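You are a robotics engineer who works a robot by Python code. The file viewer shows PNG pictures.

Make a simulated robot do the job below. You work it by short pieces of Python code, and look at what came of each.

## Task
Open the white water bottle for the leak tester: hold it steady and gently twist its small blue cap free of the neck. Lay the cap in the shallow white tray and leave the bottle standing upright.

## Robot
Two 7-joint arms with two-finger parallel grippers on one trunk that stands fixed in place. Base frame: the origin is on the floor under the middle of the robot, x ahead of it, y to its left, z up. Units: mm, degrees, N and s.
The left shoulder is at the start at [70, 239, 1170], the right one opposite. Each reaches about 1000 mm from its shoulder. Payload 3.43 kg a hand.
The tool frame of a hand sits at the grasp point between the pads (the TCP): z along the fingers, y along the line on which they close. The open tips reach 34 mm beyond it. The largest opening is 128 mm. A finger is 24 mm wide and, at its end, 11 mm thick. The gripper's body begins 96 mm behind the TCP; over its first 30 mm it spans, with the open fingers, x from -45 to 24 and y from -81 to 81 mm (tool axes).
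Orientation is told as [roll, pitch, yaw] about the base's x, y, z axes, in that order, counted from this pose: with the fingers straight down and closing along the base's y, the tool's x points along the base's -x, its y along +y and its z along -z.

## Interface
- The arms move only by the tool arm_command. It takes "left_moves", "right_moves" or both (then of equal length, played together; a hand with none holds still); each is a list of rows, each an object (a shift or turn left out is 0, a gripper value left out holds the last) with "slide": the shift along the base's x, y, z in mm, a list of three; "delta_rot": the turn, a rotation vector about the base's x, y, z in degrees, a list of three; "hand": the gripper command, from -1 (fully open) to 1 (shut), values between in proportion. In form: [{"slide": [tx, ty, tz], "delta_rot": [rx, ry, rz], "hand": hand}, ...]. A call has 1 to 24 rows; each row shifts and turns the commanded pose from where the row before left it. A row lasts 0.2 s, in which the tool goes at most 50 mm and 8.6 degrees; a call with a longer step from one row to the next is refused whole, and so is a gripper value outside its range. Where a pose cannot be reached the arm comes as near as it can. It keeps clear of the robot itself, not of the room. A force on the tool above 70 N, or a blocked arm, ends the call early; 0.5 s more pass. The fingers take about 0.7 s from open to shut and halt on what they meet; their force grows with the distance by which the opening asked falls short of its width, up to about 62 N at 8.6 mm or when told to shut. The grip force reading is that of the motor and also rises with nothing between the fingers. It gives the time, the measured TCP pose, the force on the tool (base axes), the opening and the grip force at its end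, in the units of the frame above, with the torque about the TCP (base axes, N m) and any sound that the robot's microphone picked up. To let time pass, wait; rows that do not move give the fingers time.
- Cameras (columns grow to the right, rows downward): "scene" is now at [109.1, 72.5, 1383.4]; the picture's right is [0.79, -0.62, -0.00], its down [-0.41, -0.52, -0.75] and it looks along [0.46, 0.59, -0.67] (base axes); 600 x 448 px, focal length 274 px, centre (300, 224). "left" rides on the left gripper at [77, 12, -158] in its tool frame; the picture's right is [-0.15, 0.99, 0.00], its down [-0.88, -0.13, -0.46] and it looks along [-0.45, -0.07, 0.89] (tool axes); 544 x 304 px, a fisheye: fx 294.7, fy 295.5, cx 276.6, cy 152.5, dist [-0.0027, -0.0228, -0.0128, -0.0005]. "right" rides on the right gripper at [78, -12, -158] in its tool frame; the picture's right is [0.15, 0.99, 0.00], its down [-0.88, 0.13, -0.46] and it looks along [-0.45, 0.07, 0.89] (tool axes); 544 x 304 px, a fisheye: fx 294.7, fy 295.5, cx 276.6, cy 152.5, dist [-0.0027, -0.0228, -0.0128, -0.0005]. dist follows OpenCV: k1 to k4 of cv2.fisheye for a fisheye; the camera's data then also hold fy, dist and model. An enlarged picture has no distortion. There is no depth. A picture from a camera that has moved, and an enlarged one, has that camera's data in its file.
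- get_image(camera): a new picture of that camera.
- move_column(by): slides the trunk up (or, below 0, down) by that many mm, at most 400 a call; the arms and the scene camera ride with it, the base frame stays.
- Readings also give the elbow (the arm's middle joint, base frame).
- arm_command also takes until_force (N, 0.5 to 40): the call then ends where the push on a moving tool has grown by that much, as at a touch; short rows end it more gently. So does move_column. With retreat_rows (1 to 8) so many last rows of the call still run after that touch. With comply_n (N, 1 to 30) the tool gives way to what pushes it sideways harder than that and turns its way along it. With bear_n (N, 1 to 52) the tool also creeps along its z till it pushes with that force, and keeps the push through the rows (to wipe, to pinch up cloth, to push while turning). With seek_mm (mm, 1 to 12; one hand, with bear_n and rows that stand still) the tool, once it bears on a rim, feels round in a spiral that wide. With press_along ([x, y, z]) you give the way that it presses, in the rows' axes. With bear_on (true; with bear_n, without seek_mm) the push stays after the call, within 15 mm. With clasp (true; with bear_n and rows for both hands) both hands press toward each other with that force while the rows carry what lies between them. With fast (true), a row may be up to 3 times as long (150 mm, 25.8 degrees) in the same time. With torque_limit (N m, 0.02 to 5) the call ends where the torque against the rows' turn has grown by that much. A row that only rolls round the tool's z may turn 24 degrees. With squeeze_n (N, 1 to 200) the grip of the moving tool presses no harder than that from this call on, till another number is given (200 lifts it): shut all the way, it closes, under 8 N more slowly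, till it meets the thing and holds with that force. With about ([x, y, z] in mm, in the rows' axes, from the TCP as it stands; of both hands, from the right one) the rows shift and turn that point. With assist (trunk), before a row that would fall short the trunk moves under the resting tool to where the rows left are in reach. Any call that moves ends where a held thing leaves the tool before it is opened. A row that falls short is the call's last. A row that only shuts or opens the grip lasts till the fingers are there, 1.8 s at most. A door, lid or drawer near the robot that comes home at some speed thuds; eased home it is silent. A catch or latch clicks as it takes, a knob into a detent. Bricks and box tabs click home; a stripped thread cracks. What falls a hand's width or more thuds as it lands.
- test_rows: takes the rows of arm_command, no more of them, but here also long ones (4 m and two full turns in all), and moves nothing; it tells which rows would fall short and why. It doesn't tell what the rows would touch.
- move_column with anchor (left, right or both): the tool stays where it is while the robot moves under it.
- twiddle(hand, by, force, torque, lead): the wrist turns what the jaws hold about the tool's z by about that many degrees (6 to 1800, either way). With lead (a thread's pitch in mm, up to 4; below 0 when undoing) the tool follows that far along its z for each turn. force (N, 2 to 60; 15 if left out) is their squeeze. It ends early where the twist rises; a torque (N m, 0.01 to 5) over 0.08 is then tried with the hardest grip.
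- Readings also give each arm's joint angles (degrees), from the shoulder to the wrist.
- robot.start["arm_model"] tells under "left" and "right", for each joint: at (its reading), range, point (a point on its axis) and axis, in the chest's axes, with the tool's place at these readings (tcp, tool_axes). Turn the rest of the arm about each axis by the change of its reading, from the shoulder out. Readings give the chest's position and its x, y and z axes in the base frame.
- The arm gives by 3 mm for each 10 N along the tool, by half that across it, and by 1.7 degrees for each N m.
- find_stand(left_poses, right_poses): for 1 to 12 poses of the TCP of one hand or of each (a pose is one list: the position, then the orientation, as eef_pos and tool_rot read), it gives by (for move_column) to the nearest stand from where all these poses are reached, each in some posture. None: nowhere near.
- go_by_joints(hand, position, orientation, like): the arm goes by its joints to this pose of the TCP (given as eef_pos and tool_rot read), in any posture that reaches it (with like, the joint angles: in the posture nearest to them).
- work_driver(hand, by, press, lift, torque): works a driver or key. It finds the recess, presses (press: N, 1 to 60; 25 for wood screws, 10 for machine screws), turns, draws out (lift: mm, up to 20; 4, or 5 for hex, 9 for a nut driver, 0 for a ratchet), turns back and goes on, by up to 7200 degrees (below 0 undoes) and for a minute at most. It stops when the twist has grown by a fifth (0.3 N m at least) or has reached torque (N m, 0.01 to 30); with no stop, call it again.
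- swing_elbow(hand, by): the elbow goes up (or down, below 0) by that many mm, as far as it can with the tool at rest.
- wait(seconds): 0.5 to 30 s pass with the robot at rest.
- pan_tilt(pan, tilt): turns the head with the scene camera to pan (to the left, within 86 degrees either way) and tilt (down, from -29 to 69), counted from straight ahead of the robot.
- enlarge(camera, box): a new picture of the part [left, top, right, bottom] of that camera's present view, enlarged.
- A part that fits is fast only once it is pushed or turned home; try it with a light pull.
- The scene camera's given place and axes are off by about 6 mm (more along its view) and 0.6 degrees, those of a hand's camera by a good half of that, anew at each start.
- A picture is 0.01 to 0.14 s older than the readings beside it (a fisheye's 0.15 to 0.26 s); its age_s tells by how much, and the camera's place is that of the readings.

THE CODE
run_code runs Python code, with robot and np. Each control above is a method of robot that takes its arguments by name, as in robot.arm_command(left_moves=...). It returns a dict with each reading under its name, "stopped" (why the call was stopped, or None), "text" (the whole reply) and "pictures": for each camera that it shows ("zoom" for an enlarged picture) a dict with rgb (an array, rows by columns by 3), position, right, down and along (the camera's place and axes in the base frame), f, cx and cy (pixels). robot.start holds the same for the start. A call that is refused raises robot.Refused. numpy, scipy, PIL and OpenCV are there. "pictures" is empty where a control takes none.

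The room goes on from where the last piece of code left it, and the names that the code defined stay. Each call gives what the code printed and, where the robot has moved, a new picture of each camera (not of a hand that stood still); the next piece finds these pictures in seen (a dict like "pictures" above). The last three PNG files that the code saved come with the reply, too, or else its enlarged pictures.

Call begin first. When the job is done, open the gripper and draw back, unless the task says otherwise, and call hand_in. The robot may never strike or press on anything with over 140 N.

Request:
begin()

```text
The code runs in /workdir/runs/start0.
time: 0.0
left_eef_pos: [379.8, 443.3, 1213.9]
left_tool_rot: [0.1, 0.1, 0.2]
left_ft_force: [-1.0, 0.0, 0.6]
left_wrist_torque: [0.01, -0.01, 0.01]
left_width: 128.3
left_grasp_force: 0.1
left_joint angles: [5.8, 122.8, 17.2, 117.2, 129.5, -93.4, 31.9]
left_elbow: [75.2, 592.4, 1412.6]
right_eef_pos: [685.8, 90.3, 1208.7]
right_tool_rot: [-0.1, 0.1, -0.2]
right_ft_force: [0.7, 0.3, 0.0]
right_wrist_torque: [-0.02, 0.02, -0.03]
right_width: 128.0
right_grasp_force: 0.0
right_joint angles: [112.6, -9.4, -84.3, 37.9, -77.3, 108.4, -129.5]
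right_elbow: [455.0, -137.8, 1334.4]
trunk travel left (down, up): [-650.0, 290.0]
chest position: [4.4, 2.3, 1169.1]
chest axes: [[1.0, 0.0, -0.0034], [0.0, 1.0, -0.0022], [0.0034, 0.0022, 1.0]]
head pan, tilt: [51.9, 41.6]
at 0 s; pictures: scene, right, left
```

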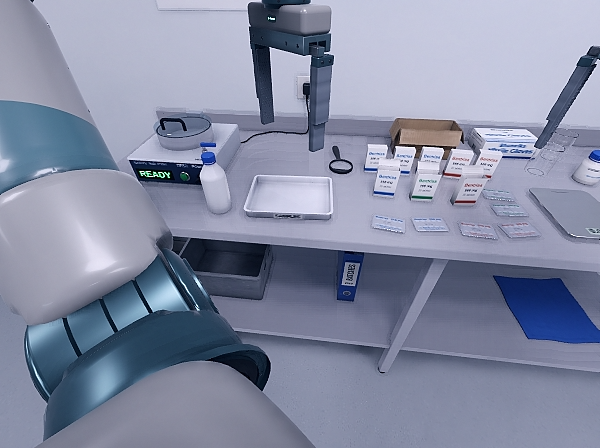

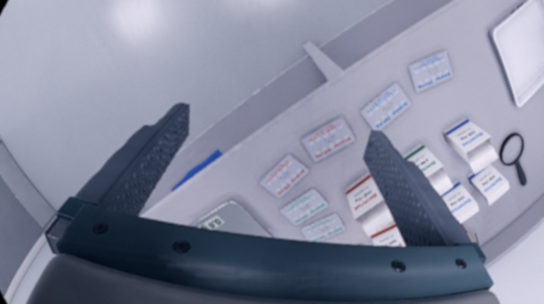

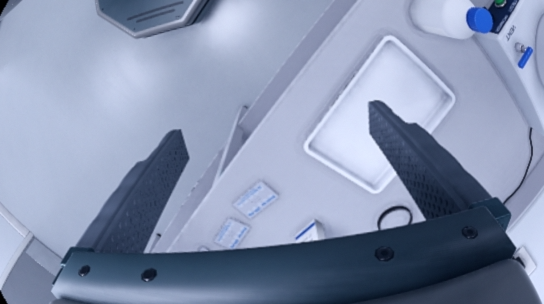

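```python
import json
from PIL import Image
for k,v in robot.start.items():
    if k!='pictures': print(k, v)
for k,v in robot.start['pictures'].items():
    print(k,{a:b for a,b in v.items() if a!='rgb'})
z1=robot.enlarge(camera='scene',box=[110,90,350,250])
z2=robot.enlarge(camera='scene',box=[170,135,260,225])
z3=robot.enlarge(camera='left',box=[380,0,544,100])
for z in (z1,z2,z3):
    print({a:b for a,b in z['pictures']['zoom'].items() if a!='rgb'}, z['pictures']['zoom']['rgb'].shape)
```

```text
stopped None
text time: 0.0
left_eef_pos: [379.8, 443.3, 1213.9]
left_tool_rot: [0.1, 0.1, 0.2]
left_ft_force: [-1.0, 0.0, 0.6]
left_wrist_torque: [0.01, -0.01, 0.01]
left_width: 128.3
left_grasp_force: 0.1
left_joint angles: [5.8, 122.8, 17.2, 117.2, 129.5, -93.4, 31.9]
left_elbow: [75.2, 592.4, 1412.6]
right_eef_pos: [685.8, 90.3, 1208.7]
right_tool_rot: [-0.1, 0.1, -0.2]
right_ft_force: [0.7, 0.3, 0.0]
right_wrist_torque: [-0.02, 0.02, -0.03]
right_width: 128.0
right_grasp_force: 0.0
right_joint angles: [112.6, -9.4, -84.3, 37.9, -77.3, 108.4, -129.5]
right_elbow: [455.0, -137.8, 1334.4]
trunk travel left (down, up): [-650.0, 290.0]
chest position: [4.4, 2.3, 1169.1]
chest axes: [[1.0, 0.0, -0.0034], [0.0, 1.0, -0.0022], [0.0034, 0.0022, 1.0]]
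head pan, tilt: [51.9, 41.6]
time 0.0
left_eef_pos [379.8, 443.3, 1213.9]
left_tool_rot [0.1, 0.1, 0.2]
left_ft_force [-1.0, 0.0, 0.6]
left_wrist_torque [0.01, -0.01, 0.01]
left_width 128.3
left_grasp_force 0.1
left_joint angles [5.8, 122.8, 17.2, 117.2, 129.5, -93.4, 31.9]
left_elbow [75.2, 592.4, 1412.6]
right_eef_pos [685.8, 90.3, 1208.7]
right_tool_rot [-0.1, 0.1, -0.2]
right_ft_force [0.7, 0.3, 0.0]
right_wrist_torque [-0.02, 0.02, -0.03]
right_width 128.0
right_grasp_force 0.0
right_joint angles [112.6, -9.4, -84.3, 37.9, -77.3, 108.4, -129.5]
right_elbow [455.0, -137.8, 1334.4]
trunk travel left (down, up) [-650.0, 290.0]
chest position [4.4, 2.3, 1169.1]
chest axes [[1.0, 0.0, -0.0034], [0.0, 1.0, -0.0022], [0.0034, 0.0022, 1.0]]
head pan, tilt [51.9, 41.6]
arm_model {'left': {'at': [5.83, 122.79, 17.2, 117.17, 129.46, -93.37, 31.88], 'range': [[-66.0, 170.0], [-23.0, 147.0], [-147.0, 147.0], [2.0, 144.0], [-164.0, 164.0], [-115.0, 115.0], [-172.0, 172.0]], 'point': [[66.0, 160.7, 0.9], [66.0, 236.8, 1.1], [58.7, 344.7, 70.6], [71.8, 591.2, 244.0], [175.3, 556.4, 271.5], [369.4, 435.9, 285.7], [369.7, 436.2, 230.7]], 'axis': [[0.0, -1.0, -0.0022], [0.9945, -0.0002, 0.1049], [0.0568, -0.8394, -0.5405], [0.3783, 0.5191, -0.7664], [-0.8479, 0.5265, -0.062], [-0.5271, -0.8498, -0.0065], [-0.0061, -0.0038, 1.0]], 'slides': [False, False, False, False, False, False, False], 'tcp': [370.8, 436.9, 49.7], 'tool_axes': [[-1.0, -0.0012, -0.0061], [-0.0012, 1.0, 0.0038], [0.0061, 0.0038, -1.0]]}, 'right': {'at': [112.61, -9.39, -84.31, 37.9, -77.26, 108.36, -129.46], 'range': [[-66.0, 170.0], [-23.0, 147.0], [-147.0, 147.0], [2.0, 144.0], [-164.0, 164.0], [-115.0, 115.0], [-172.0, 172.0]], 'point': [[66.0, -165.9, 0.2], [66.0, -242.1, 0.0], [182.9, -221.2, 49.2], [449.5, -140.5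, 165.0], [537.5, -83.8, 206.5], [675.3, 83.5, 279.9], [675.6, 83.7, 224.9]], 'axis': [[0.0, -1.0, -0.0022], [0.3876, 0.0021, -0.9218], [0.9095, 0.1622, 0.3827], [-0.3708, -0.0998, 0.9233], [0.6022, 0.731, 0.3208], [-0.7714, 0.6364, -0.0022], [0.0056, 0.0034, -1.0]], 'slides': [False, False, False, False, False, False, False], 'tcp': [676.6, 84.3, 43.9], 'tool_axes': [[-1.0, 0.0011, -0.0056], [0.0011, 1.0, 0.0034], [0.0056, 0.0034, -1.0]]}}
scene {'position': array([ 109.1,   72.5, 1383.4]), 'right': array([ 0.7868, -0.6172, -0.0013]), 'down': array([-0.4123, -0.524 , -0.7452]), 'along': array([ 0.4593,  0.5869, -0.6668]), 'f': 274.3, 'cx': 300.0, 'cy': 224.0, 'age_s': 0.085}
right {'position': array([ 608.5,   77.6, 1366.6]), 'right': array([-1.465e-01,  9.892e-01, -9.000e-04]), 'down': array([0.8816, 0.1309, 0.4536]), 'along': array([ 0.4488,  0.0657, -0.8912]), 'f': 294.7, 'cx': 276.6, 'cy': 152.5, 'fy': 295.5, 'dist': array([-0.0027, -0.0228, -0.0128, -0.0005]), 'model': 'fisheye', 'age_s': 0.179}
left {'position': array([ 301.2,  452.3, 1371.5]), 'right': array([ 1.452e-01,  9.894e-01, -8.000e-04]), 'down': array([ 0.8809, -0.129 ,  0.4554]), 'along': array([ 0.4504, -0.0668, -0.8903]), 'f': 294.7, 'cx': 276.6, 'cy': 152.5, 'fy': 295.5, 'dist': array([-0.0027, -0.0228, -0.0128, -0.0005]), 'model': 'fisheye', 'age_s': 0.236}
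{'position': array([ 109.1,   72.5, 1383.4]), 'right': array([ 0.7868, -0.6172, -0.0013]), 'down': array([-0.4123, -0.524 , -0.7452]), 'along': array([ 0.4593,  0.5869, -0.6668]), 'f': 685.8, 'cx': 475.0, 'cy': 359.0, 'age_s': 0.085} (448, 600, 3)
{'position': array([ 109.1,   72.5, 1383.4]), 'right': array([ 0.7868, -0.6172, -0.0013]), 'down': array([-0.4123, -0.524 , -0.7452]), 'along': array([ 0.4593,  0.5869, -0.6668]), 'f': 1365.6, 'cx': 723.1, 'cy': 443.0, 'age_s': 0.085} (448, 600, 3)
{'position': array([ 301.2,  452.3, 1371.5]), 'right': array([ 1.452e-01,  9.894e-01, -8.000e-04]), 'down': array([ 0.8809, -0.129 ,  0.4554]), 'along': array([ 0.4504, -0.0668, -0.8903]), 'f': 386.6, 'cx': -143.5, 'cy': 503.6, 'age_s': 0.236} (544, 544, 3)
at 0 s; pictures: 002_zoom.png, 003_zoom.png, 004_zoom.png
```

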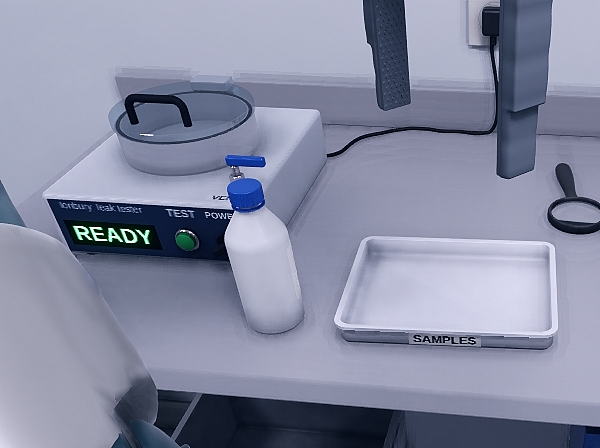

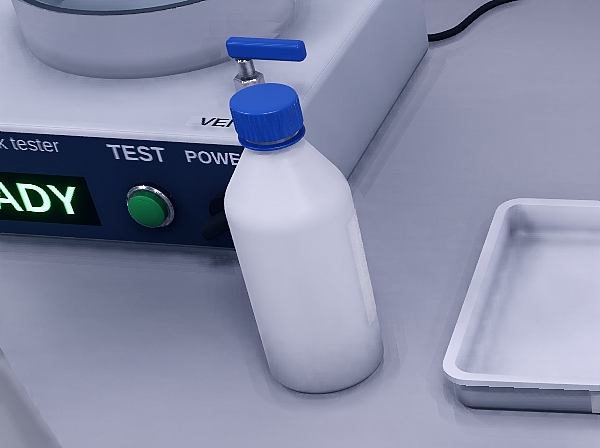

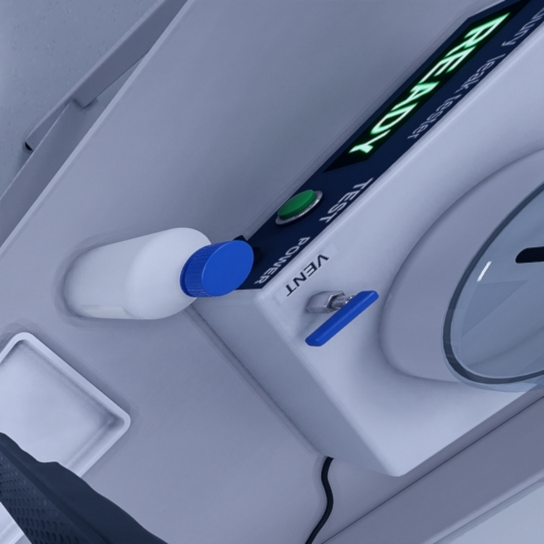

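```python
import cv2
from scipy.spatial.transform import Rotation as Rot
np.set_printoptions(precision=1,suppress=True)
def ray(c,u,v):
    if c.get('model')=='fisheye':
        K=np.array([[c['f'],0,c['cx']],[0,c['fy'],c['cy']],[0,0,1]])
        p=cv2.fisheye.undistortPoints(np.array([[[u,v]]],float),K,np.array(c['dist']))[0,0]
        x,y=p
    else:
        x=(u-c['cx'])/c['f']; y=(v-c['cy'])/c.get('fy',c['f'])
    d=np.array(c['along'])+x*np.array(c['right'])+y*np.array(c['down'])
    return np.array(c['position'],float), d/np.linalg.norm(d)
def tri(*obs):
    A=np.zeros((3,3));b=np.zeros(3);rs=[ray(*o) for o in obs]
    for p,d in rs:
        M=np.eye(3)-np.outer(d,d);A+=M;b+=M@p
    X=np.linalg.solve(A,b)
    return X,[round(float(np.linalg.norm(np.cross(X-p,d))),1) for p,d in rs]
def onz(c,u,v,z):
    p,d=ray(c,u,v); return p+d*(z-p[2])/d[2]
def proj(c,X):
    q=np.array(X,float)-c['position']; x,y,z=q@c['right'],q@c['down'],q@c['along']
    if c.get('model')=='fisheye':
        r=np.hypot(x,y); th=np.arctan2(r,z); k=c['dist']
        td=th*(1+k[0]*th**2+k[1]*th**4+k[2]*th**6+k[3]*th**8)
        return np.array([c['cx']+c['f']*td*x/r,c['cy']+c['fy']*td*y/r])
    return np.array([c['cx']+c['f']*x/z,c['cy']+c['f']*y/z])
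Z1,Z2,Z3=[z['pictures']['zoom'] for z in (z1,z2,z3)]
S0=robot.start['pictures']['scene'];L0=robot.start['pictures']['left'];R0=robot.start['pictures']['right']
print('cap',tri((Z2,264,98),(Z3,233,265)))
print('vent handle',tri((Z2,266,45),(Z3,343,318)))
print('button',tri((Z2,147,209),(Z3,298,203)))
print('tester corner',tri((Z1,319,109),(Z3,396,474)))
print('tray',tri((Z1,336,326),(L0,387,36)),tri((Z1,363,239),(L0,455,98)),tri((Z1,553,244),(L0,376,193)),tri((Z1,556,333),(L0,304,146)))
print('blister',tri((S0,388,224),(L0,256,200),(R0,431,72)),tri((S0,429,225),(L0,231,233),(R0,386,106)))
print('magn',tri((S0,341,166),(L0,394,219),(R0,512,148)))
```

```text
cap (array([ 315.7,  717.8, 1051.4]), [1.6, 1.6])
vent handle (array([ 369.2,  852.1, 1013.5]), [0.3, 0.3])
button (array([276.9, 867.7, 926.6]), [0.3, 0.3])
tester corner (array([ 549.5, 1012.5,  979.3]), [0.4, 0.4])
tray (array([351.1, 624.1, 910.4]), [2.6, 2.6]) (array([469.3, 763.3, 907.4]), [2.7, 2.7]) (array([650.4, 600.3, 910.5]), [1.5, 1.5]) (array([528.3, 466.7, 911.8]), [0.1, 0.1])
blister (array([646.4, 362.3, 885.6]), [4.8, 4.0, 3.3]) (array([727. , 289.9, 888.4]), [4.4, 3.5, 2.6])
magn (array([751.7, 656.6, 891.3]), [1.3, 3.2, 3.3])
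at 0 s; pictures: none, as the robot has not moved
```

```python
for uv in [(215,236),(300,246),(440,258),(590,270)]:
    print('edge',onz(S0,*uv,885))
for uv in [(374,215),(405,220),(404,233),(372,228)]:
    print('blister',onz(S0,*uv,887))
print('bottle base', onz(Z2,326,392,885), onz(Z3,66,282,885))
R0m=np.array([[-1,0,0],[0,1,0],[0,0,-1.]])
def rpy2R(r): return Rot.from_euler('xyz',r,degrees=True).as_matrix()@R0m
def R2rpy(R): return Rot.from_matrix(R@R0m.T).as_euler('xyz',degrees=True)
def Rside(az,down=0,camup=True):
    a=np.radians(az);d=np.radians(down)
    z=np.array([np.cos(a)*np.cos(d),np.sin(a)*np.cos(d),-np.sin(d)])
    y=np.array([-np.sin(a),np.cos(a),0])
    x=np.cross(y,z)
    if (x[2]<0)==camup: x=-x;y=-y
    return np.c_[x,y,z]
print(Rside(0),R2rpy(Rside(0,10)))
def fs(l=None,r=None):
    kw={}
    if l: kw['left_poses']=[[float(x) for x in p] for p in l]
    if r: kw['right_poses']=[[float(x) for x in p] for p in r]
    try:
        o=robot.find_stand(**kw); return o['text']
    except robot.Refused as e: return 'REF '+str(e)
for P in [(316,718,950),(500,600,950),(520,420,950),(560,390,950),(580,350,950)]:
    for az in (40,60,80):
        print(P,az,fs(r=[list(P)+list(R2rpy(Rside(az,5)))]))
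```

```text
edge [249.9 611.  885. ]
edge [401.5 446.3 885. ]
edge [640.3 208.2 885. ]
edge [877. -24. 885.]
blister [638.2 410.5 887. ]
blister [688.7 343.4 887. ]
blister [643.1 313.4 887. ]
blister [592.2 378.  887. ]
bottle base [301.  685.9 885. ] [311.4 681.8 885. ]
[[ 0.  0.  1.]
 [-0. -1.  0.]
 [ 1. -0. -0.]] [  0.  80. 180.]
(316, 718, 950) 40 by: None
(316, 718, 950) 60 by: None
(316, 718, 950) 80 by: None
(500, 600, 950) 40 by: None
(500, 600, 950) 60 by: None
(500, 600, 950) 80 by: None
(520, 420, 950) 40 by: 0.0
(520, 420, 950) 60 by: 0.0
(520, 420, 950) 80 by: -100.0
(560, 390, 950) 40 by: 0.0
(560, 390, 950) 60 by: 0.0
(560, 390, 950) 80 by: -100.0
(580, 350, 950) 40 by: 0.0
(580, 350, 950) 60 by: 0.0
(580, 350, 950) 80 by: -100.0
at 0 s; pictures: scene
```

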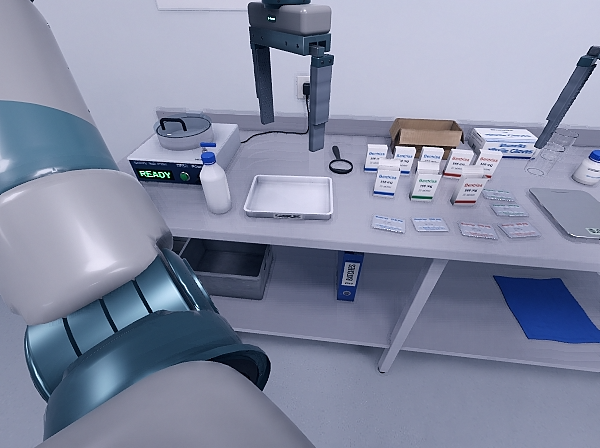

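```python
state=dict(robot.start)
def upd(o):
    for k,v in o.items():
        if k not in('pictures',): state[k]=v
    return o
def pose(h): return np.array(state[h+'_eef_pos'],float), rpy2R(state[h+'_tool_rot'])
def rows_to(h,P=None,R=None,step=25,rstep=5,hand=None,frm=None,ease=True):
    p0,r0=frm if frm else pose(h)
    P=p0 if P is None else np.array(P,float); R=r0 if R is None else R
    rv=Rot.from_matrix(R@r0.T).as_rotvec(degrees=True); d=P-p0
    n=max(1,int(np.ceil(max(np.linalg.norm(d)/step,np.linalg.norm(rv)/rstep))))
    w=np.ones(n)
    if ease and n>=3: w=np.r_[0.35,0.7,np.ones(n-2),0.7,0.35]
    w=w/w.sum()
    rows=[{'slide':[float(x) for x in d*k],'delta_rot':[float(x) for x in rv*k]} for k in w]
    if hand is not None:
        for r in rows: r['hand']=hand
    return rows
def rep(h,o=None):
    print(h,'t',state['time'],'pos',state[h+'_eef_pos'],'rot',state[h+'_tool_rot'],'F',state[h+'_ft_force'],'T',state[h+'_wrist_torque'],'w',state[h+'_width'],'g',state[h+'_grasp_force'],'J',state[h+'_joint angles'],'elb',state[h+'_elbow'],'stop',state.get('stopped'))
def run(h,rows,**kw):
    for i in range(0,len(rows),24):
        o=upd(robot.arm_command(**{h+'_moves':rows[i:i+24]},**kw))
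        if o['stopped']: print('STOP',o['text']); break
    rep(h); return o
def move(h,P=None,R=None,step=25,rstep=5,hand=None,**kw):
    return run(h,rows_to(h,P,R,step,rstep,hand),**kw)
def test(h,wps):
    frm=pose(h);rows=[]
    for P,R in wps:
        P=frm[0] if P is None else np.array(P,float); R=frm[1] if R is None else R
        rows+=rows_to(h,P,R,step=1e4,rstep=1e4,frm=frm); frm=(P,R)
    return robot.test_rows(**{h+'_moves':rows})['text']
Rd45=rpy2R([0,0,45])
print(test('left',[((316,718,1180),Rd45),((316,718,985),None),((316,718,1060),None),((534,399,1060),None),((534,399,985),None),((534,399,1150),None),((500,612,1150),None),((500,612,930),None)]))
```

```text
every row is in reach
at 0 s; pictures: scene
```

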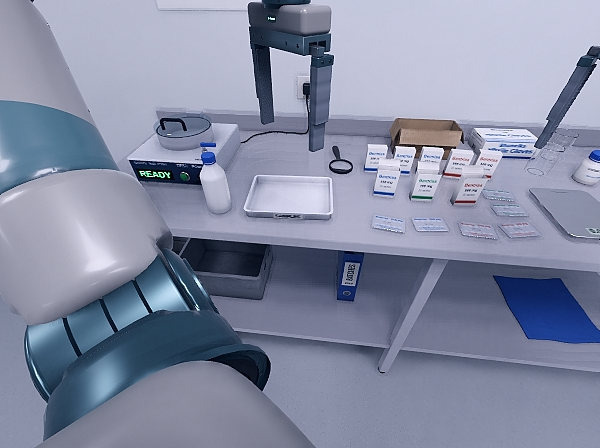

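```python
o=move('left',(316,718,1150),Rd45,step=30)
La=robot.get_image(camera='left')['pictures']['left']
za=robot.enlarge(camera='left',box=[200,40,350,190])['pictures']['zoom']
```

```text
left t 3.8 pos [315.2, 713.6, 1154.0] rot [0.1, 0.3, 44.9] F [0.3, -0.9, -0.8] T [0.0, -0.02, -0.03] w 128.3 g 0.0 J [36.1, 116.4, -28.2, 93.7, 112.0, -98.8, 36.0] elb [-10.9, 630.8, 1332.0] stop None
at 4 s; pictures: scene, left, 025_zoom.png
```

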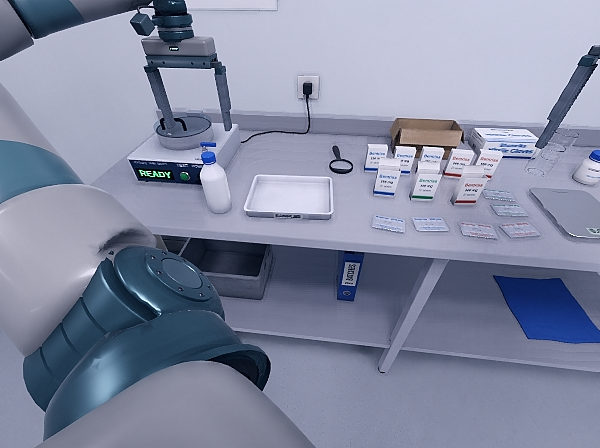

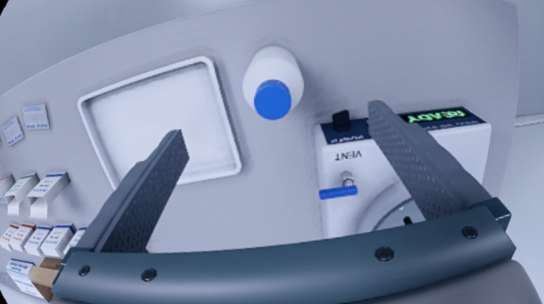

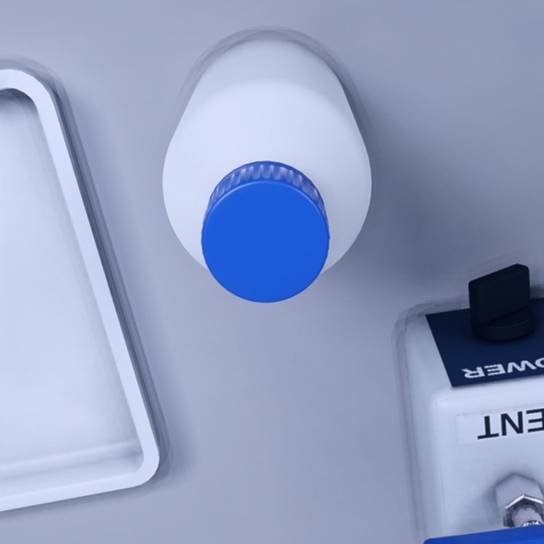

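```python
print(o['text'])
print({a:b for a,b in za.items() if a!='rgb'})
print(tri((za,265,241),(Z3,233,265)), tri((za,265,241),(Z2,264,98)), tri((za,265,241),(Z2,264,98),(Z3,233,265)))
for z in (1048,1052): 
    a=onz(za,202,241,z);b=onz(za,329,241,z);c=onz(za,265,180,z);d=onz(za,265,302,z)
    print(z,np.linalg.norm(a-b),np.linalg.norm(c-d),(a+b)/2,(c+d)/2)
for z in (990,1000):
    a=onz(za,163,180,z);b=onz(za,371,180,z);print(z,np.linalg.norm(a-b),(a+b)/2)
print('tray corners',[onz(La,*uv,910) for uv in [(211,57),(241,172),(79,98)]])
print('edge',[onz(La,*uv,885) for uv in [(0,96),(100,50),(200,21),(300,3)]])
```

```text
time: 3.8
left_eef_pos: [315.2, 713.6, 1154.0]
left_tool_rot: [0.1, 0.3, 44.9]
left_ft_force: [0.3, -0.9, -0.8]
left_wrist_torque: [0.0, -0.02, -0.03]
left_width: 128.3
left_grasp_force: 0.0
left_joint angles: [36.1, 116.4, -28.2, 93.7, 112.0, -98.8, 36.0]
left_elbow: [-10.9, 630.8, 1332.0]
right_eef_pos: [685.7, 90.1, 1208.7]
right_tool_rot: [-0.1, 0.1, -0.2]
right_ft_force: [-0.1, 0.7, 0.8]
right_wrist_torque: [0.01, 0.01, -0.01]
right_width: 128.0
right_grasp_force: 0.0
right_joint angles: [112.6, -9.5, -84.3, 37.6, -77.3, 108.5, -129.7]
right_elbow: [453.4, -135.7, 1334.8]
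left joints allow a turn about the tool's z of: [210.0, -160.0]
trunk travel left (down, up): [-650.0, 290.0]
chest position: [3.6, 2.6, 1168.0]
chest axes: [[1.0, 0.0, -0.003], [0.0, 1.0, -0.0027], [0.003, 0.0027, 1.0]]
head pan, tilt: [51.9, 41.6]
{'position': array([ 250.9,  667.4, 1311.9]), 'right': array([-0.6,  0.8, -0. ]), 'down': array([0.7, 0.5, 0.5]), 'along': array([ 0.4,  0.3, -0.9]), 'f': 990.3, 'cx': 277.8, 'cy': 410.8, 'age_s': 0.261}
(array([ 314.4,  710.5, 1061.9]), [0.5, 0.5]) (array([ 316.3,  712.3, 1053.4]), [0.8, 0.8]) (array([ 315.4,  712.8, 1055.1]), [1.6, 1.8, 2.6])
1048 34.912952701638595 34.625568889137014 [ 318.4  713.2 1048. ] [ 318.9  713.4 1048. ]
1052 34.38376812109084 34.10074025875977 [ 317.4  712.5 1052. ] [ 317.9  712.7 1052. ]
990 67.79829494472317 [316.4 711.5 990. ]
1000 65.69210373799064 [ 314.4  710.2 1000. ]
tray corners [array([350.4, 628.7, 910. ]), array([476.4, 763.9, 910. ]), array([529.4, 463.5, 910. ])]
edge [array([683.1, 208.3, 885. ]), array([446.2, 455.4, 885. ]), array([321. , 582.5, 885. ]), array([218.2, 683.7, 885. ])]
at 4 s; pictures: none, as the robot has not moved
```

```python
U=np.array([1,-1,0])/2**.5;W=np.array([1,1,0])/2**.5
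def uw(P): return np.array([P@U,P@W,P[2]])
def xy(u,w,z): return u*U+w*W+np.array([0,0,z])
for uv in [(262,181),(279,197),(249,220),(233,204)]: print('bl',uw(onz(L0,*uv,887)))
for uv in [(387,36),(455,98),(376,193),(304,146)]: print('tray',uw(onz(L0,*uv,910)))
for uv in [(300,222),(320,220)]: print('box',uw(onz(L0,*uv,960)))
Image.fromarray(L0['rgb']).resize((1632,912),Image.LANCZOS).save('a.png')
Image.fromarray(seen['scene']['rgb'][130:280,180:480]).resize((1500,750),Image.LANCZOS).save('b.png')
spot=xy(98,700,945);print(spot)
for az in (30,45,60):
  for dn in (0,10,20):
    R=Rside(az,dn)
    print(az,dn,fs(r=[list(spot)+list(R2rpy(R)),list(spot-R[:,2]*120)+list(R2rpy(R))],l=[list(xy(98,700,1075))+[0,0,45]]))
```

```text
bl [159.2 694.7 887. ]
bl [170.  744.3 887. ]
bl [257.4 729.7 887. ]
bl [241.7 679.3 887. ]
tray [-190.7  690.5  910. ]
tray [-204.9  870.6  910. ]
tray [ 37.1 885.7 910. ]
tray [ 44.  704.2 910. ]
box [150.7 777.3 960. ]
box [125.7 804.3 960. ]
[564.3 425.7 945. ]
solution.py:74: UserWarning: Gimbal lock detected. Setting third angle to zero since it is not possible to uniquely determine all angles.
30 0 by: None
30 10 by: None
30 20 by: None
45 0 by: -100.0
45 10 by: -100.0
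45 20 by: -100.0
60 0 by: -100.0
60 10 by: -100.0
60 20 by: -100.0
at 4 s; pictures: scene, a.png, b.png
```

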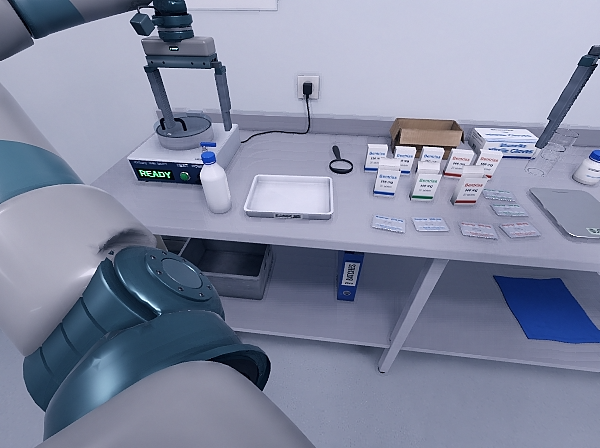

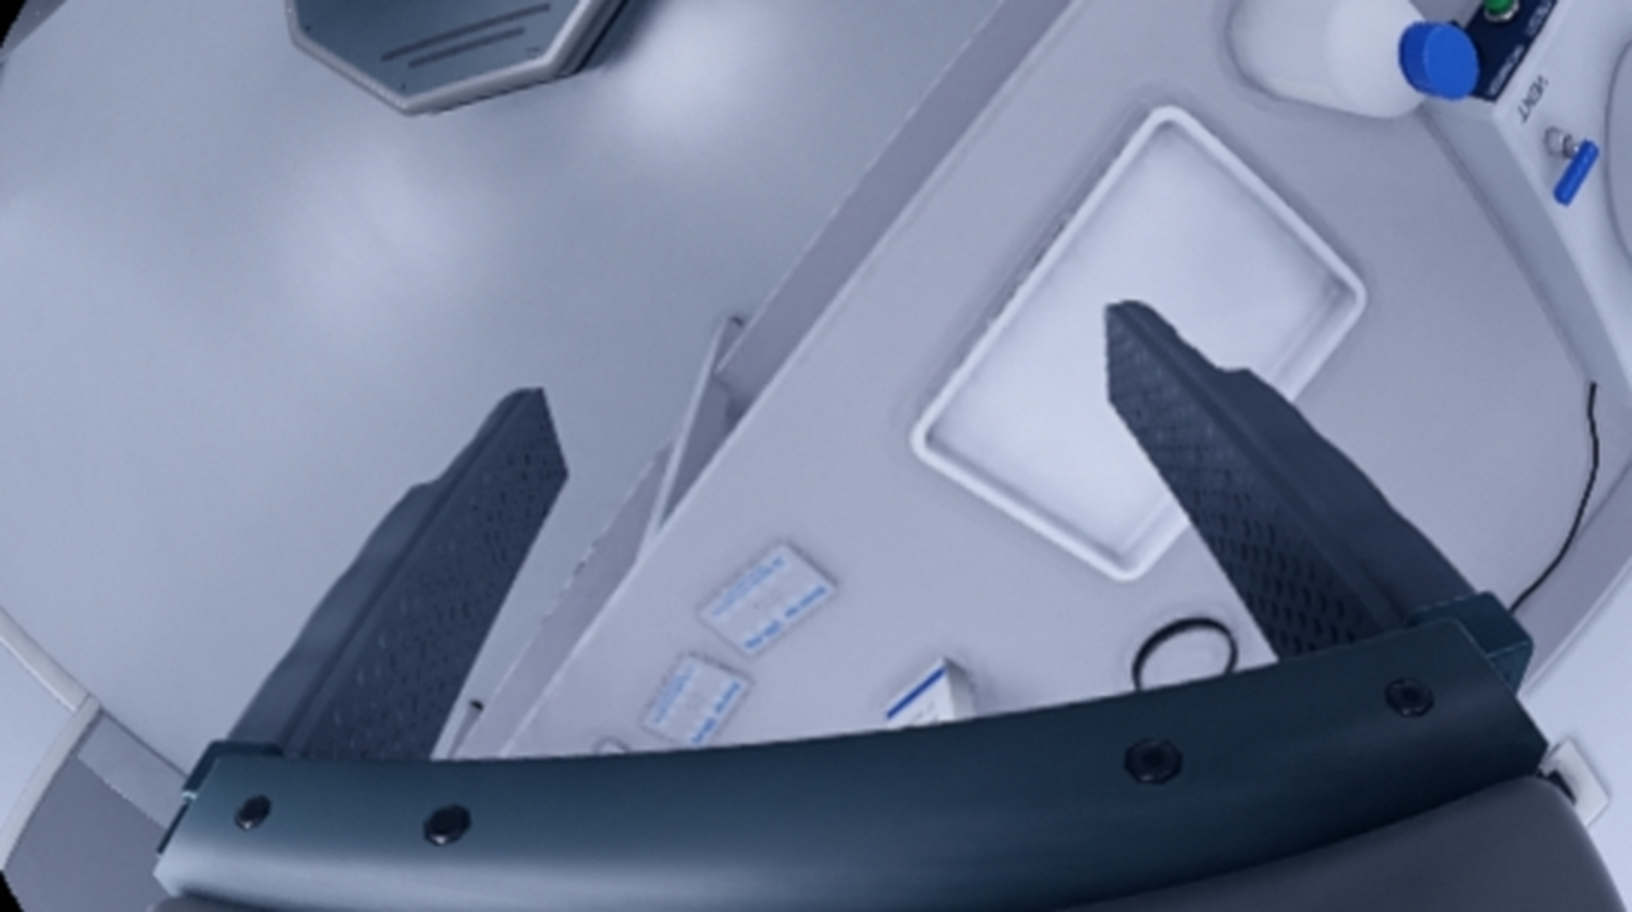

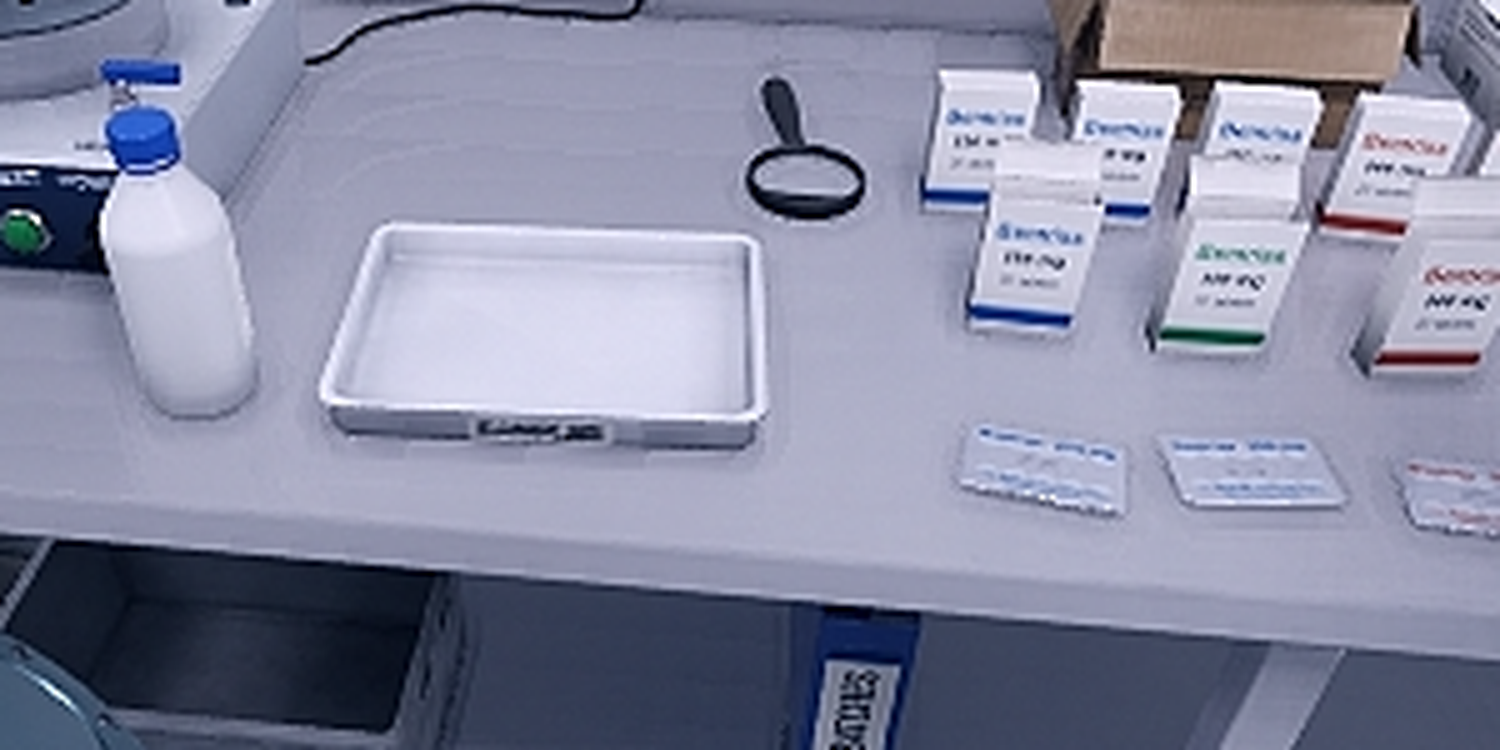

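```python
o=upd(robot.move_column(by=-110,anchor='left'));rep('left');rep('right');print(state['chest position'])
spot=xy(102,690,945);print(spot)
for az in (45,55,65):
  for dn in (0,8):
    R=Rside(az,dn)
    pre=spot-R[:,2]*130
    print(az,dn,test('right',[(pre+np.array([0,-80,60]),R),(pre,None),(spot+R[:,2]*10,None)]))
```

```text
left t 6.0 pos [315.4, 713.6, 1154.1] rot [0.0, 0.3, 44.9] F [0.0, 0.2, -1.3] T [0.01, 0.01, 0.0] w 128.3 g 0.2 J [23.4, 121.8, -11.3, 81.4, 117.8, -107.8, 30.9] elb [9.6, 606.8, 1275.4] stop None
right t 6.0 pos [684.6, 89.8, 1099.0] rot [-0.1, 0.1, -0.1] F [0.2, 0.3, 0.1] T [0.0, 0.02, 0.0] w 128.0 g 0.0 J [112.5, -9.5, -83.9, 37.6, -77.7, 108.6, -129.6] elb [455.6, -137.8, 1222.0] stop None
[4.0, 3.3, 1059.5]
[560.  415.8 945. ]
45 0 every row is in reach
45 8 every row is in reach
55 0 every row is in reach
55 8 every row is in reach
65 0 every row is in reach
65 8 every row is in reach
at 6 s; pictures: scene, right
```

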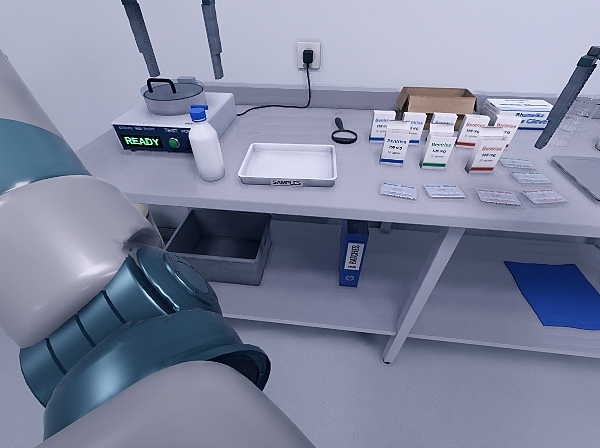

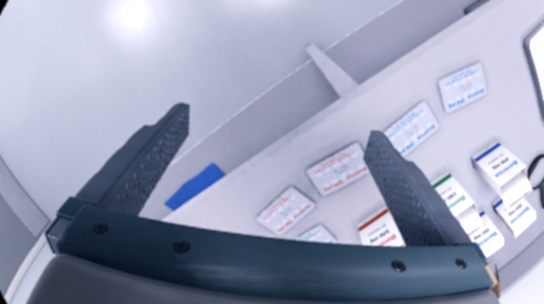

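```python
Rr=Rside(55,4)
pre=spot-Rr[:,2]*130
o=move('right',pre+np.array([0,-80,60]),Rr,step=25,rstep=6)
print(o['text'])
```

```text
right t 13.4 pos [489.2, 222.6, 1017.9] rot [23.8, 83.8, -98.4] F [-0.3, -0.5, -0.6] T [-0.01, 0.01, -0.01] w 128.0 g 0.0 J [36.3, -11.8, -44.2, 130.0, -163.7, 75.9, 9.7] elb [333.9, -130.0, 739.8] stop None
time: 13.4
left_eef_pos: [314.5, 714.0, 1153.3]
left_tool_rot: [0.0, 0.3, 44.9]
left_ft_force: [-0.4, -0.5, 0.1]
left_wrist_torque: [0.02, 0.0, -0.01]
left_width: 128.3
left_grasp_force: 0.0
left_joint angles: [23.2, 121.8, -11.2, 81.3, 117.7, -107.7, 30.9]
left_elbow: [13.0, 605.8, 1277.1]
right_eef_pos: [489.2, 222.6, 1017.9]
right_tool_rot: [23.8, 83.8, -98.4]
right_ft_force: [-0.3, -0.5, -0.6]
right_wrist_torque: [-0.01, 0.01, -0.01]
right_width: 128.0
right_grasp_force: 0.0
right_joint angles: [36.3, -11.8, -44.2, 130.0, -163.7, 75.9, 9.7]
right_elbow: [333.9, -130.0, 739.8]
right hand out of reach, approached as far as the arm can: row 1 (row 1: joint 5 at its end (1 is at the shoulder); short by 5.0 mm and 2.0 degrees)
right joints allow a turn about the tool's z of: [0.0, -190.0]
trunk travel left (down, up): [-540.0, 400.0]
chest position: [2.1, 3.8, 1060.4]
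chest axes: [[1.0, -0.0001, -0.0021], [0.0001, 1.0, -0.003], [0.0021, 0.003, 1.0]]
head pan, tilt: [51.9, 41.6]
at 13 s; pictures: scene, right
```

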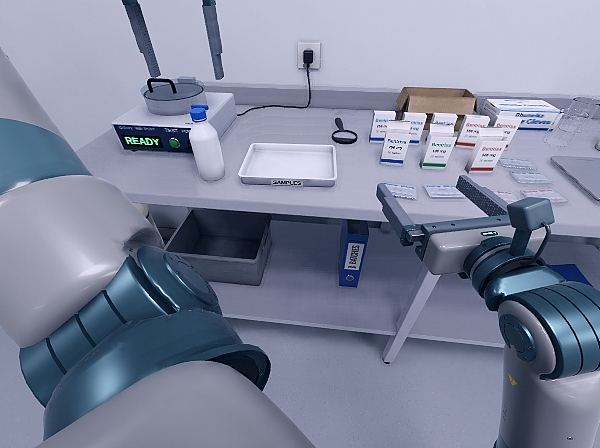

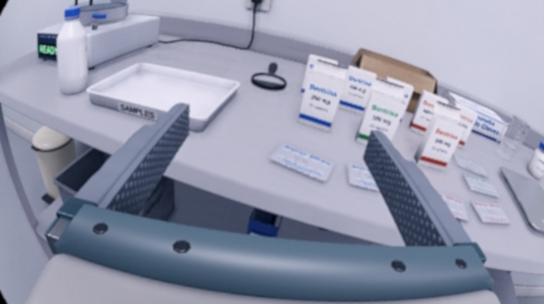

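```python
for az in (45,55,65):
  for dn in (0,4,10):
    R=Rside(az,dn)
    pre=spot-R[:,2]*120
    print(az,dn,test('right',[(pre,R),(spot+R[:,2]*10,None)]))
zb=robot.enlarge(camera='right',box=[25,0,125,100])['pictures']['zoom']
Rb=seen['right']
```

```text
45 0 right hand would fall short: row 1, 2 (row 1: joint 5 at its end (1 is at the shoulder); short by 131.0 mm and 14.0 degrees; another posture of the arm reaches the last pose; with assist the robot looks for a place from which the rows are in reach)
45 4 right hand would fall short: row 1, 2 (row 1: joint 5 at its end (1 is at the shoulder); short by 126.0 mm and 13.0 degrees; another posture of the arm reaches the last pose; with assist the robot looks for a place from which the rows are in reach)
45 10 right hand would fall short: row 1, 2 (row 1: joint 5 at its end (1 is at the shoulder); short by 121.0 mm and 14.0 degrees; another posture of the arm reaches the last pose; with assist the robot looks for a place from which the rows are in reach)
55 0 right hand would fall short: row 1, 2 (row 1: the arm would meet the robot's body; short by 117.0 mm and 7.0 degrees; another posture of the arm reaches the last pose; with assist the robot looks for a place from which the rows are in reach)
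55 4 right hand would fall short: row 1, 2 (row 1: the arm would meet the robot's body; short by 113.0 mm and 4.0 degrees; another posture of the arm reaches the last pose; with assist the robot looks for a place from which the rows are in reach)
55 10 right hand would fall short: row 1, 2 (row 1: joint 5 at its end (1 is at the shoulder); short by 110.0 mm and 6.0 degrees; another posture of the arm reaches the last pose; with assist the robot looks for a place from which the rows are in reach)
65 0 right hand would fall short: row 2 (row 2: the arm would meet the robot's body; short by 18.0 mm and 0.0 degrees; another posture of the arm reaches the last pose; with assist the robot looks for a place from which the rows are in reach)
65 4 every row is in reach
65 10 every row is in reach
at 13 s; pictures: scene, 057_zoom.png
```

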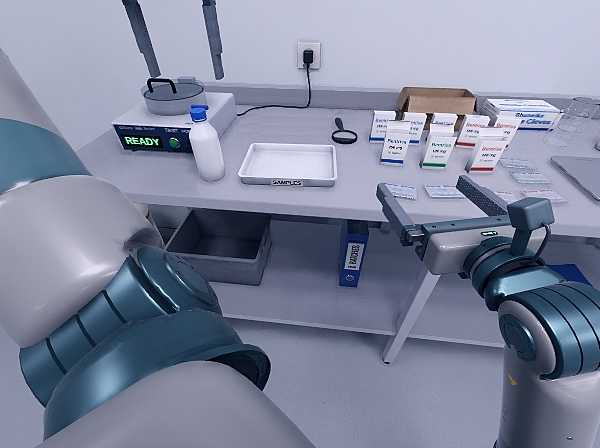

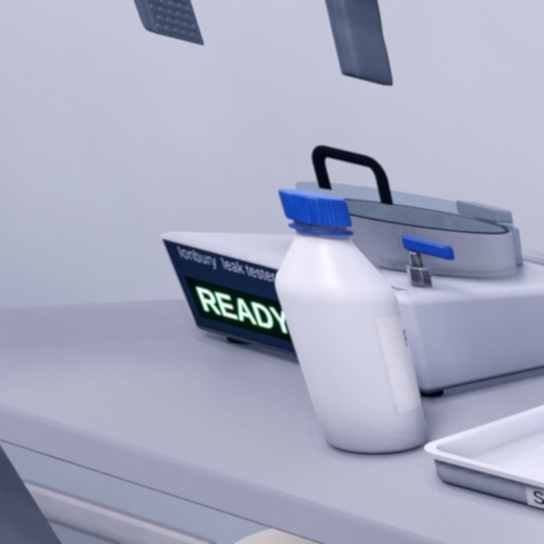

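```python
print('cap top',tri((za,265,241),(zb,312,193)))
C=np.array([316,712.5])
def hz(c,u,v,C):
    p,d=ray(c,u,v); t=((C-p[:2])@d[:2])/(d[:2]@d[:2]); return p+t*d
for n,uv in dict(topL=(279,189),topR=(345,198),botL=(286,218),botR=(351,226),ringL=(289,225),ringR=(354,233),shL=(276,288),shR=(397,297),baseL=(326,440),baseR=(427,437)).items(): print(n,hz(zb,*uv,C))
o=upd(robot.swing_elbow(hand='right',by=150));rep('right');print(o['text'][-400:])
for az in (45,55,65):
  for dn in (0,5,10):
    R=Rside(az,dn)
    pre=spot-R[:,2]*120
    print(az,dn,test('right',[(pre,R),(spot+R[:,2]*10,None)])[:140])
```

```text
cap top (array([ 320.7,  713.7, 1046.1]), [1.6, 1.6])
topL [ 306.3  711.1 1046.2]
topR [ 339.   714.7 1046.6]
botL [ 305.5  710.9 1029.8]
botR [ 338.5  714.6 1029.9]
ringL [ 306.   711.  1025.8]
ringR [ 339.2  714.7 1025.8]
shL [289.7 707.9 986.2]
shR [355.3 715.1 986.2]
baseL [290.2 708.  877.7]
baseR [354.1 715.1 877.1]
right t 13.8 pos [489.2, 222.4, 1017.9] rot [23.6, 83.8, -98.6] F [0.2, -0.5, -0.1] T [-0.03, -0.02, -0.03] w 128.0 g 0.1 J [36.3, -11.8, -44.2, 130.1, -163.7, 75.9, 9.7] elb [333.9, -130.0, 739.8] stop None
3]
right_width: 128.0
right_grasp_force: 0.1
right_joint angles: [36.3, -11.8, -44.2, 130.1, -163.7, 75.9, 9.7]
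right_elbow: [333.9, -130.0, 739.8]
right hand out of reach, approached as far as the arm can: row 1
trunk travel left (down, up): [-540.0, 400.0]
chest position: [2.1, 3.6, 1060.4]
chest axes: [[1.0, 0.0, -0.0022], [0.0, 1.0, -0.0028], [0.0022, 0.0028, 1.0]]
head pan, tilt: [51.9, 41.6]
45 0 right hand would fall short: row 1, 2 (row 1: joint 5 at its end (1 is at the shoulder); short by 131.0 mm and 14.0 degrees; another posture
45 5 right hand would fall short: row 1, 2 (row 1: joint 5 at its end (1 is at the shoulder); short by 125.0 mm and 13.0 degrees; another posture
45 10 right hand would fall short: row 1, 2 (row 1: joint 5 at its end (1 is at the shoulder); short by 121.0 mm and 14.0 degrees; another posture
55 0 right hand would fall short: row 1, 2 (row 1: the arm would meet the robot's body; short by 118.0 mm and 7.0 degrees; another posture of the
55 5 right hand would fall short: row 1, 2 (row 1: the arm would meet the robot's body; short by 112.0 mm and 4.0 degrees; another posture of the
55 10 right hand would fall short: row 1, 2 (row 1: joint 5 at its end (1 is at the shoulder); short by 110.0 mm and 6.0 degrees; another posture 
65 0 right hand would fall short: row 2 (row 2: the arm would meet the robot's body; short by 18.0 mm and 0.0 degrees; another posture of the arm
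65 5 every row is in reach
65 10 every row is in reach
at 14 s; pictures: scene
```

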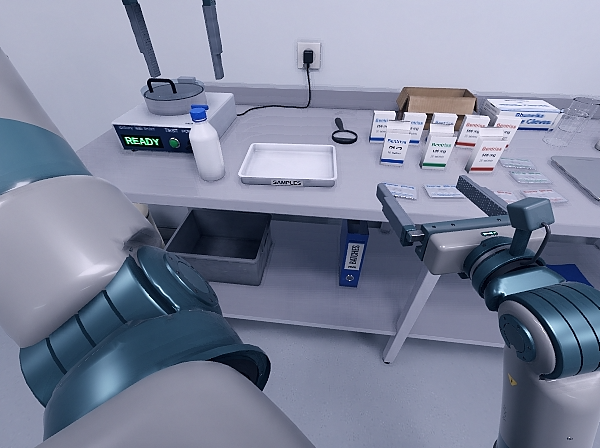

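```python
from scipy.optimize import least_squares
AM=robot.start['arm_model']
def fk(h,q):
    m=AM[h];T=np.eye(4);pts=[]
    for i in range(7):
        a=np.array(m['axis'][i]);a/=np.linalg.norm(a);p=np.array(m['point'][i])
        pts.append(T[:3,:3]@p+T[:3,3])
        R=Rot.from_rotvec(a*np.radians(q[i]-m['at'][i])).as_matrix()
        A=np.eye(4);A[:3,:3]=R;A[:3,3]=p-R@p;T=T@A
    Cc=np.array(state['chest axes']).T;c=np.array(state['chest position'])
    P=Cc@(T[:3,:3]@m['tcp']+T[:3,3])+c
    return P,Cc@T[:3,:3]@np.array(m['tool_axes']).T,[Cc@p+c for p in pts]
P,R,pts=fk('right',state['right_joint angles']);print(P,pose('right')[0],np.round(R-pose('right')[1],2),pts[3])
def iks(h,P,R,n=40,seed=0):
    rg=np.array(AM[h]['range']);rng=np.random.default_rng(seed);out=[]
    for _ in range(n):
        q0=rng.uniform(rg[:,0],rg[:,1])
        def f(q):
            p,r,_=fk(h,q);return np.r_[p-P,300*Rot.from_matrix(r@R.T).as_rotvec()]
        s=least_squares(f,q0,bounds=(rg[:,0],rg[:,1]),max_nfev=60)
        if s.cost<1: out.append((s.x,fk(h,s.x)[2][3],np.min(np.r_[s.x-rg[:,0],rg[:,1]-s.x])))
    return sorted(out,key=lambda t:-t[2])
for az in (55,70):
    print(az)
    for q,e,m in iks('right',xy(102,690,935),Rside(az,5),n=24)[:10]: print(q,e,round(m,1))
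```

```text
[ 484.6  220.7 1020. ] [ 489.2  222.4 1017.9] [[-0. -0.  0.]
 [-0. -0. -0.]
 [ 0.  0.  0.]] [ 332.9 -128.8  740.8]
55
[ 75.  -12.7 -91.4  89.4  -6.3 -47.5 -96.9] [ 464.7 -112.7  953.9] 10.3
[  70.5  -12.7  -87.    89.4   -5.7  -46.9 -104.2] [ 456.1 -112.3  926.2] 10.3
[  93.3  -16.1 -110.    89.4   -7.6  -50.3  -66.9] [ 471.2  -90.4 1073.5] 6.9
70
[  75.6   -8.5  -90.    86.1   -0.   -25.1 -103.4] [ 474.  -143.3  957. ] 14.5
[  73.9   -8.5  -88.    86.1    2.5  -25.2 -108.3] [ 471.1 -143.1  946.3] 14.5
[  73.1   -8.5  -87.1   86.1    3.8  -25.2 -110.6] [ 469.5 -142.9  941.3] 14.5
[  72.8   -8.5  -86.7   86.     4.3  -25.1 -111.5] [ 468.9 -142.7  939.2] 14.5
[  71.2   -8.6  -84.9   86.2    6.6  -25.5 -116. ] [ 465.6 -142.2  929.2] 14.4
[  69.6   -8.8  -83.    86.1    9.1  -25.7 -120.8] [ 461.7 -140.9  919.1] 14.2
[  99.6  -14.4 -118.1   86.1  -28.4  -33.8  -41. ] [ 472.6 -103.7 1114.2] 8.6
[  63.   -10.1  -75.3   86.1 -162.    27.7   41.3] [ 443.  -132.7  879.6] 2.0
[ 39.1 -23.  -46.4  86.1  32.5 -43.1 168.7] [328.9 -49.5 776.6] 0.0
at 14 s; pictures: none, as the robot has not moved
```

```python
Rr=Rside(62,5)
Pst=np.array([510,170,1100.])
for q,e,m in iks('right',Pst,Rr,n=14)[:6]: print(q,e,round(m,1))
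print(test('right',[(Pst,Rr)]))
```

```text
[  66.    10.5  -52.7  129.9 -147.1   63.8   41.1] [ 465.6 -290.9  906.5] 14.1
[ 124.1   16.6 -116.   129.9   -9.1  -44.5  -49.8] [ 422.9 -332.6 1284.2] 14.1
[ 120.7   18.  -112.3  129.9   -5.7  -43.9  -55.8] [ 432.4 -342.2 1263.8] 14.1
[  41.5  -22.   -22.7  129.9 -149.3   91.5   -2.2] [350.9 -66.4 787.1] 1.0
every row is in reach
at 14 s; pictures: scene
```

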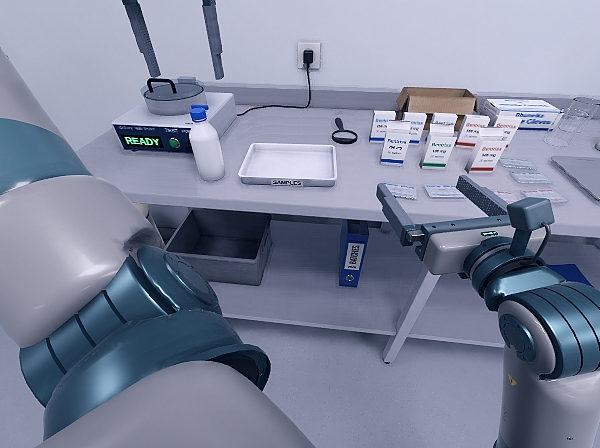

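```python
o=move('right',Pst,Rr)
try:
    o=upd(robot.go_by_joints(hand='right',position=[520,200,1080],orientation=[float(x) for x in R2rpy(Rr)],like=[100,15,-92,122,10,-42,-95]));rep('right');print(o['text'][-500:])
except robot.Refused as e: print('REF',e)
for az in (55,62,70):
    R=Rside(az,5);s=xy(102,690,935)
    pre=s-R[:,2]*120
    print(az,test('right',[(pre,R),(s+R[:,2]*10,None)])[:140])
```

```text
right t 15.5 pos [509.1, 170.2, 1098.7] rot [-1.6, 84.9, -119.5] F [0.8, -0.4, -0.2] T [0.04, 0.06, 0.04] w 128.0 g 0.0 J [49.6, -7.9, -33.2, 130.7, -146.1, 81.8, 15.3] elb [409.9, -164.3, 805.7] stop None
right t 20.2 pos [519.6, 199.6, 1079.0] rot [0.0, 85.1, -117.8] F [0.7, 0.6, 0.6] T [0.02, 0.01, -0.02] w 128.0 g 0.0 J [97.9, 17.8, -90.5, 126.6, 10.9, -46.3, -90.5] elb [484.1, -337.2, 1116.3] stop None
 [10.6, 606.7, 1276.3]
right_eef_pos: [519.6, 199.6, 1079.0]
right_tool_rot: [0.0, 85.1, -117.8]
right_ft_force: [0.7, 0.6, 0.6]
right_wrist_torque: [0.02, 0.01, -0.02]
right_width: 128.0
right_grasp_force: 0.0
right_joint angles: [97.9, 17.8, -90.5, 126.6, 10.9, -46.3, -90.5]
right_elbow: [484.1, -337.2, 1116.3]
trunk travel left (down, up): [-540.0, 400.0]
chest position: [3.0, 0.9, 1057.7]
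chest axes: [[1.0, 0.0, -0.0027], [0.0, 1.0, -0.002], [0.0027, 0.002, 1.0]]
head pan, tilt: [51.9, 41.6]
55 every row is in reach
62 every row is in reach
70 every row is in reach
at 20 s; pictures: scene, right
```

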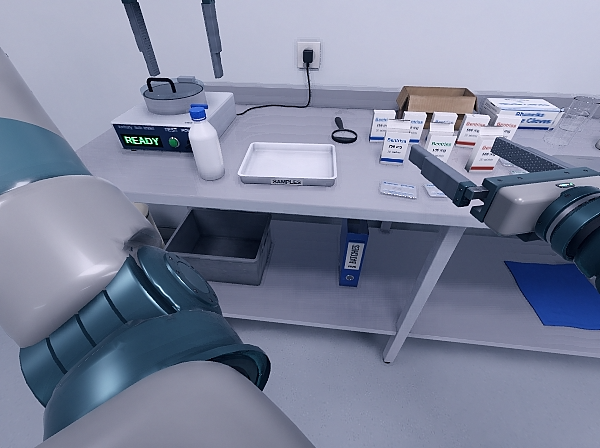

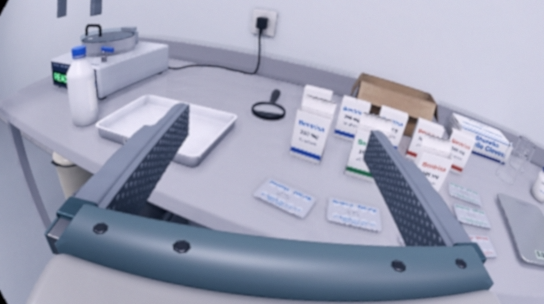

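```python
o=move('left',(318,713,1085),Rd45,step=15)
zc=robot.enlarge(camera='left',box=[200,50,350,200])['pictures']['zoom']
zd=robot.enlarge(camera='right',box=[25,0,155,130])['pictures']['zoom']
ze=robot.enlarge(camera='scene',box=[140,70,260,190])['pictures']['zoom']
```

```text
left t 22.1 pos [319.0, 713.8, 1083.6] rot [0.1, -0.2, 44.8] F [-0.4, -0.4, -0.1] T [0.02, 0.02, 0.0] w 128.3 g 0.0 J [27.0, 122.7, -24.0, 89.8, 118.7, -96.0, 31.8] elb [-3.4, 609.1, 1270.9] stop None
at 22 s; pictures: scene, left, 079_zoom.png, 080_zoom.png, 081_zoom.png
```

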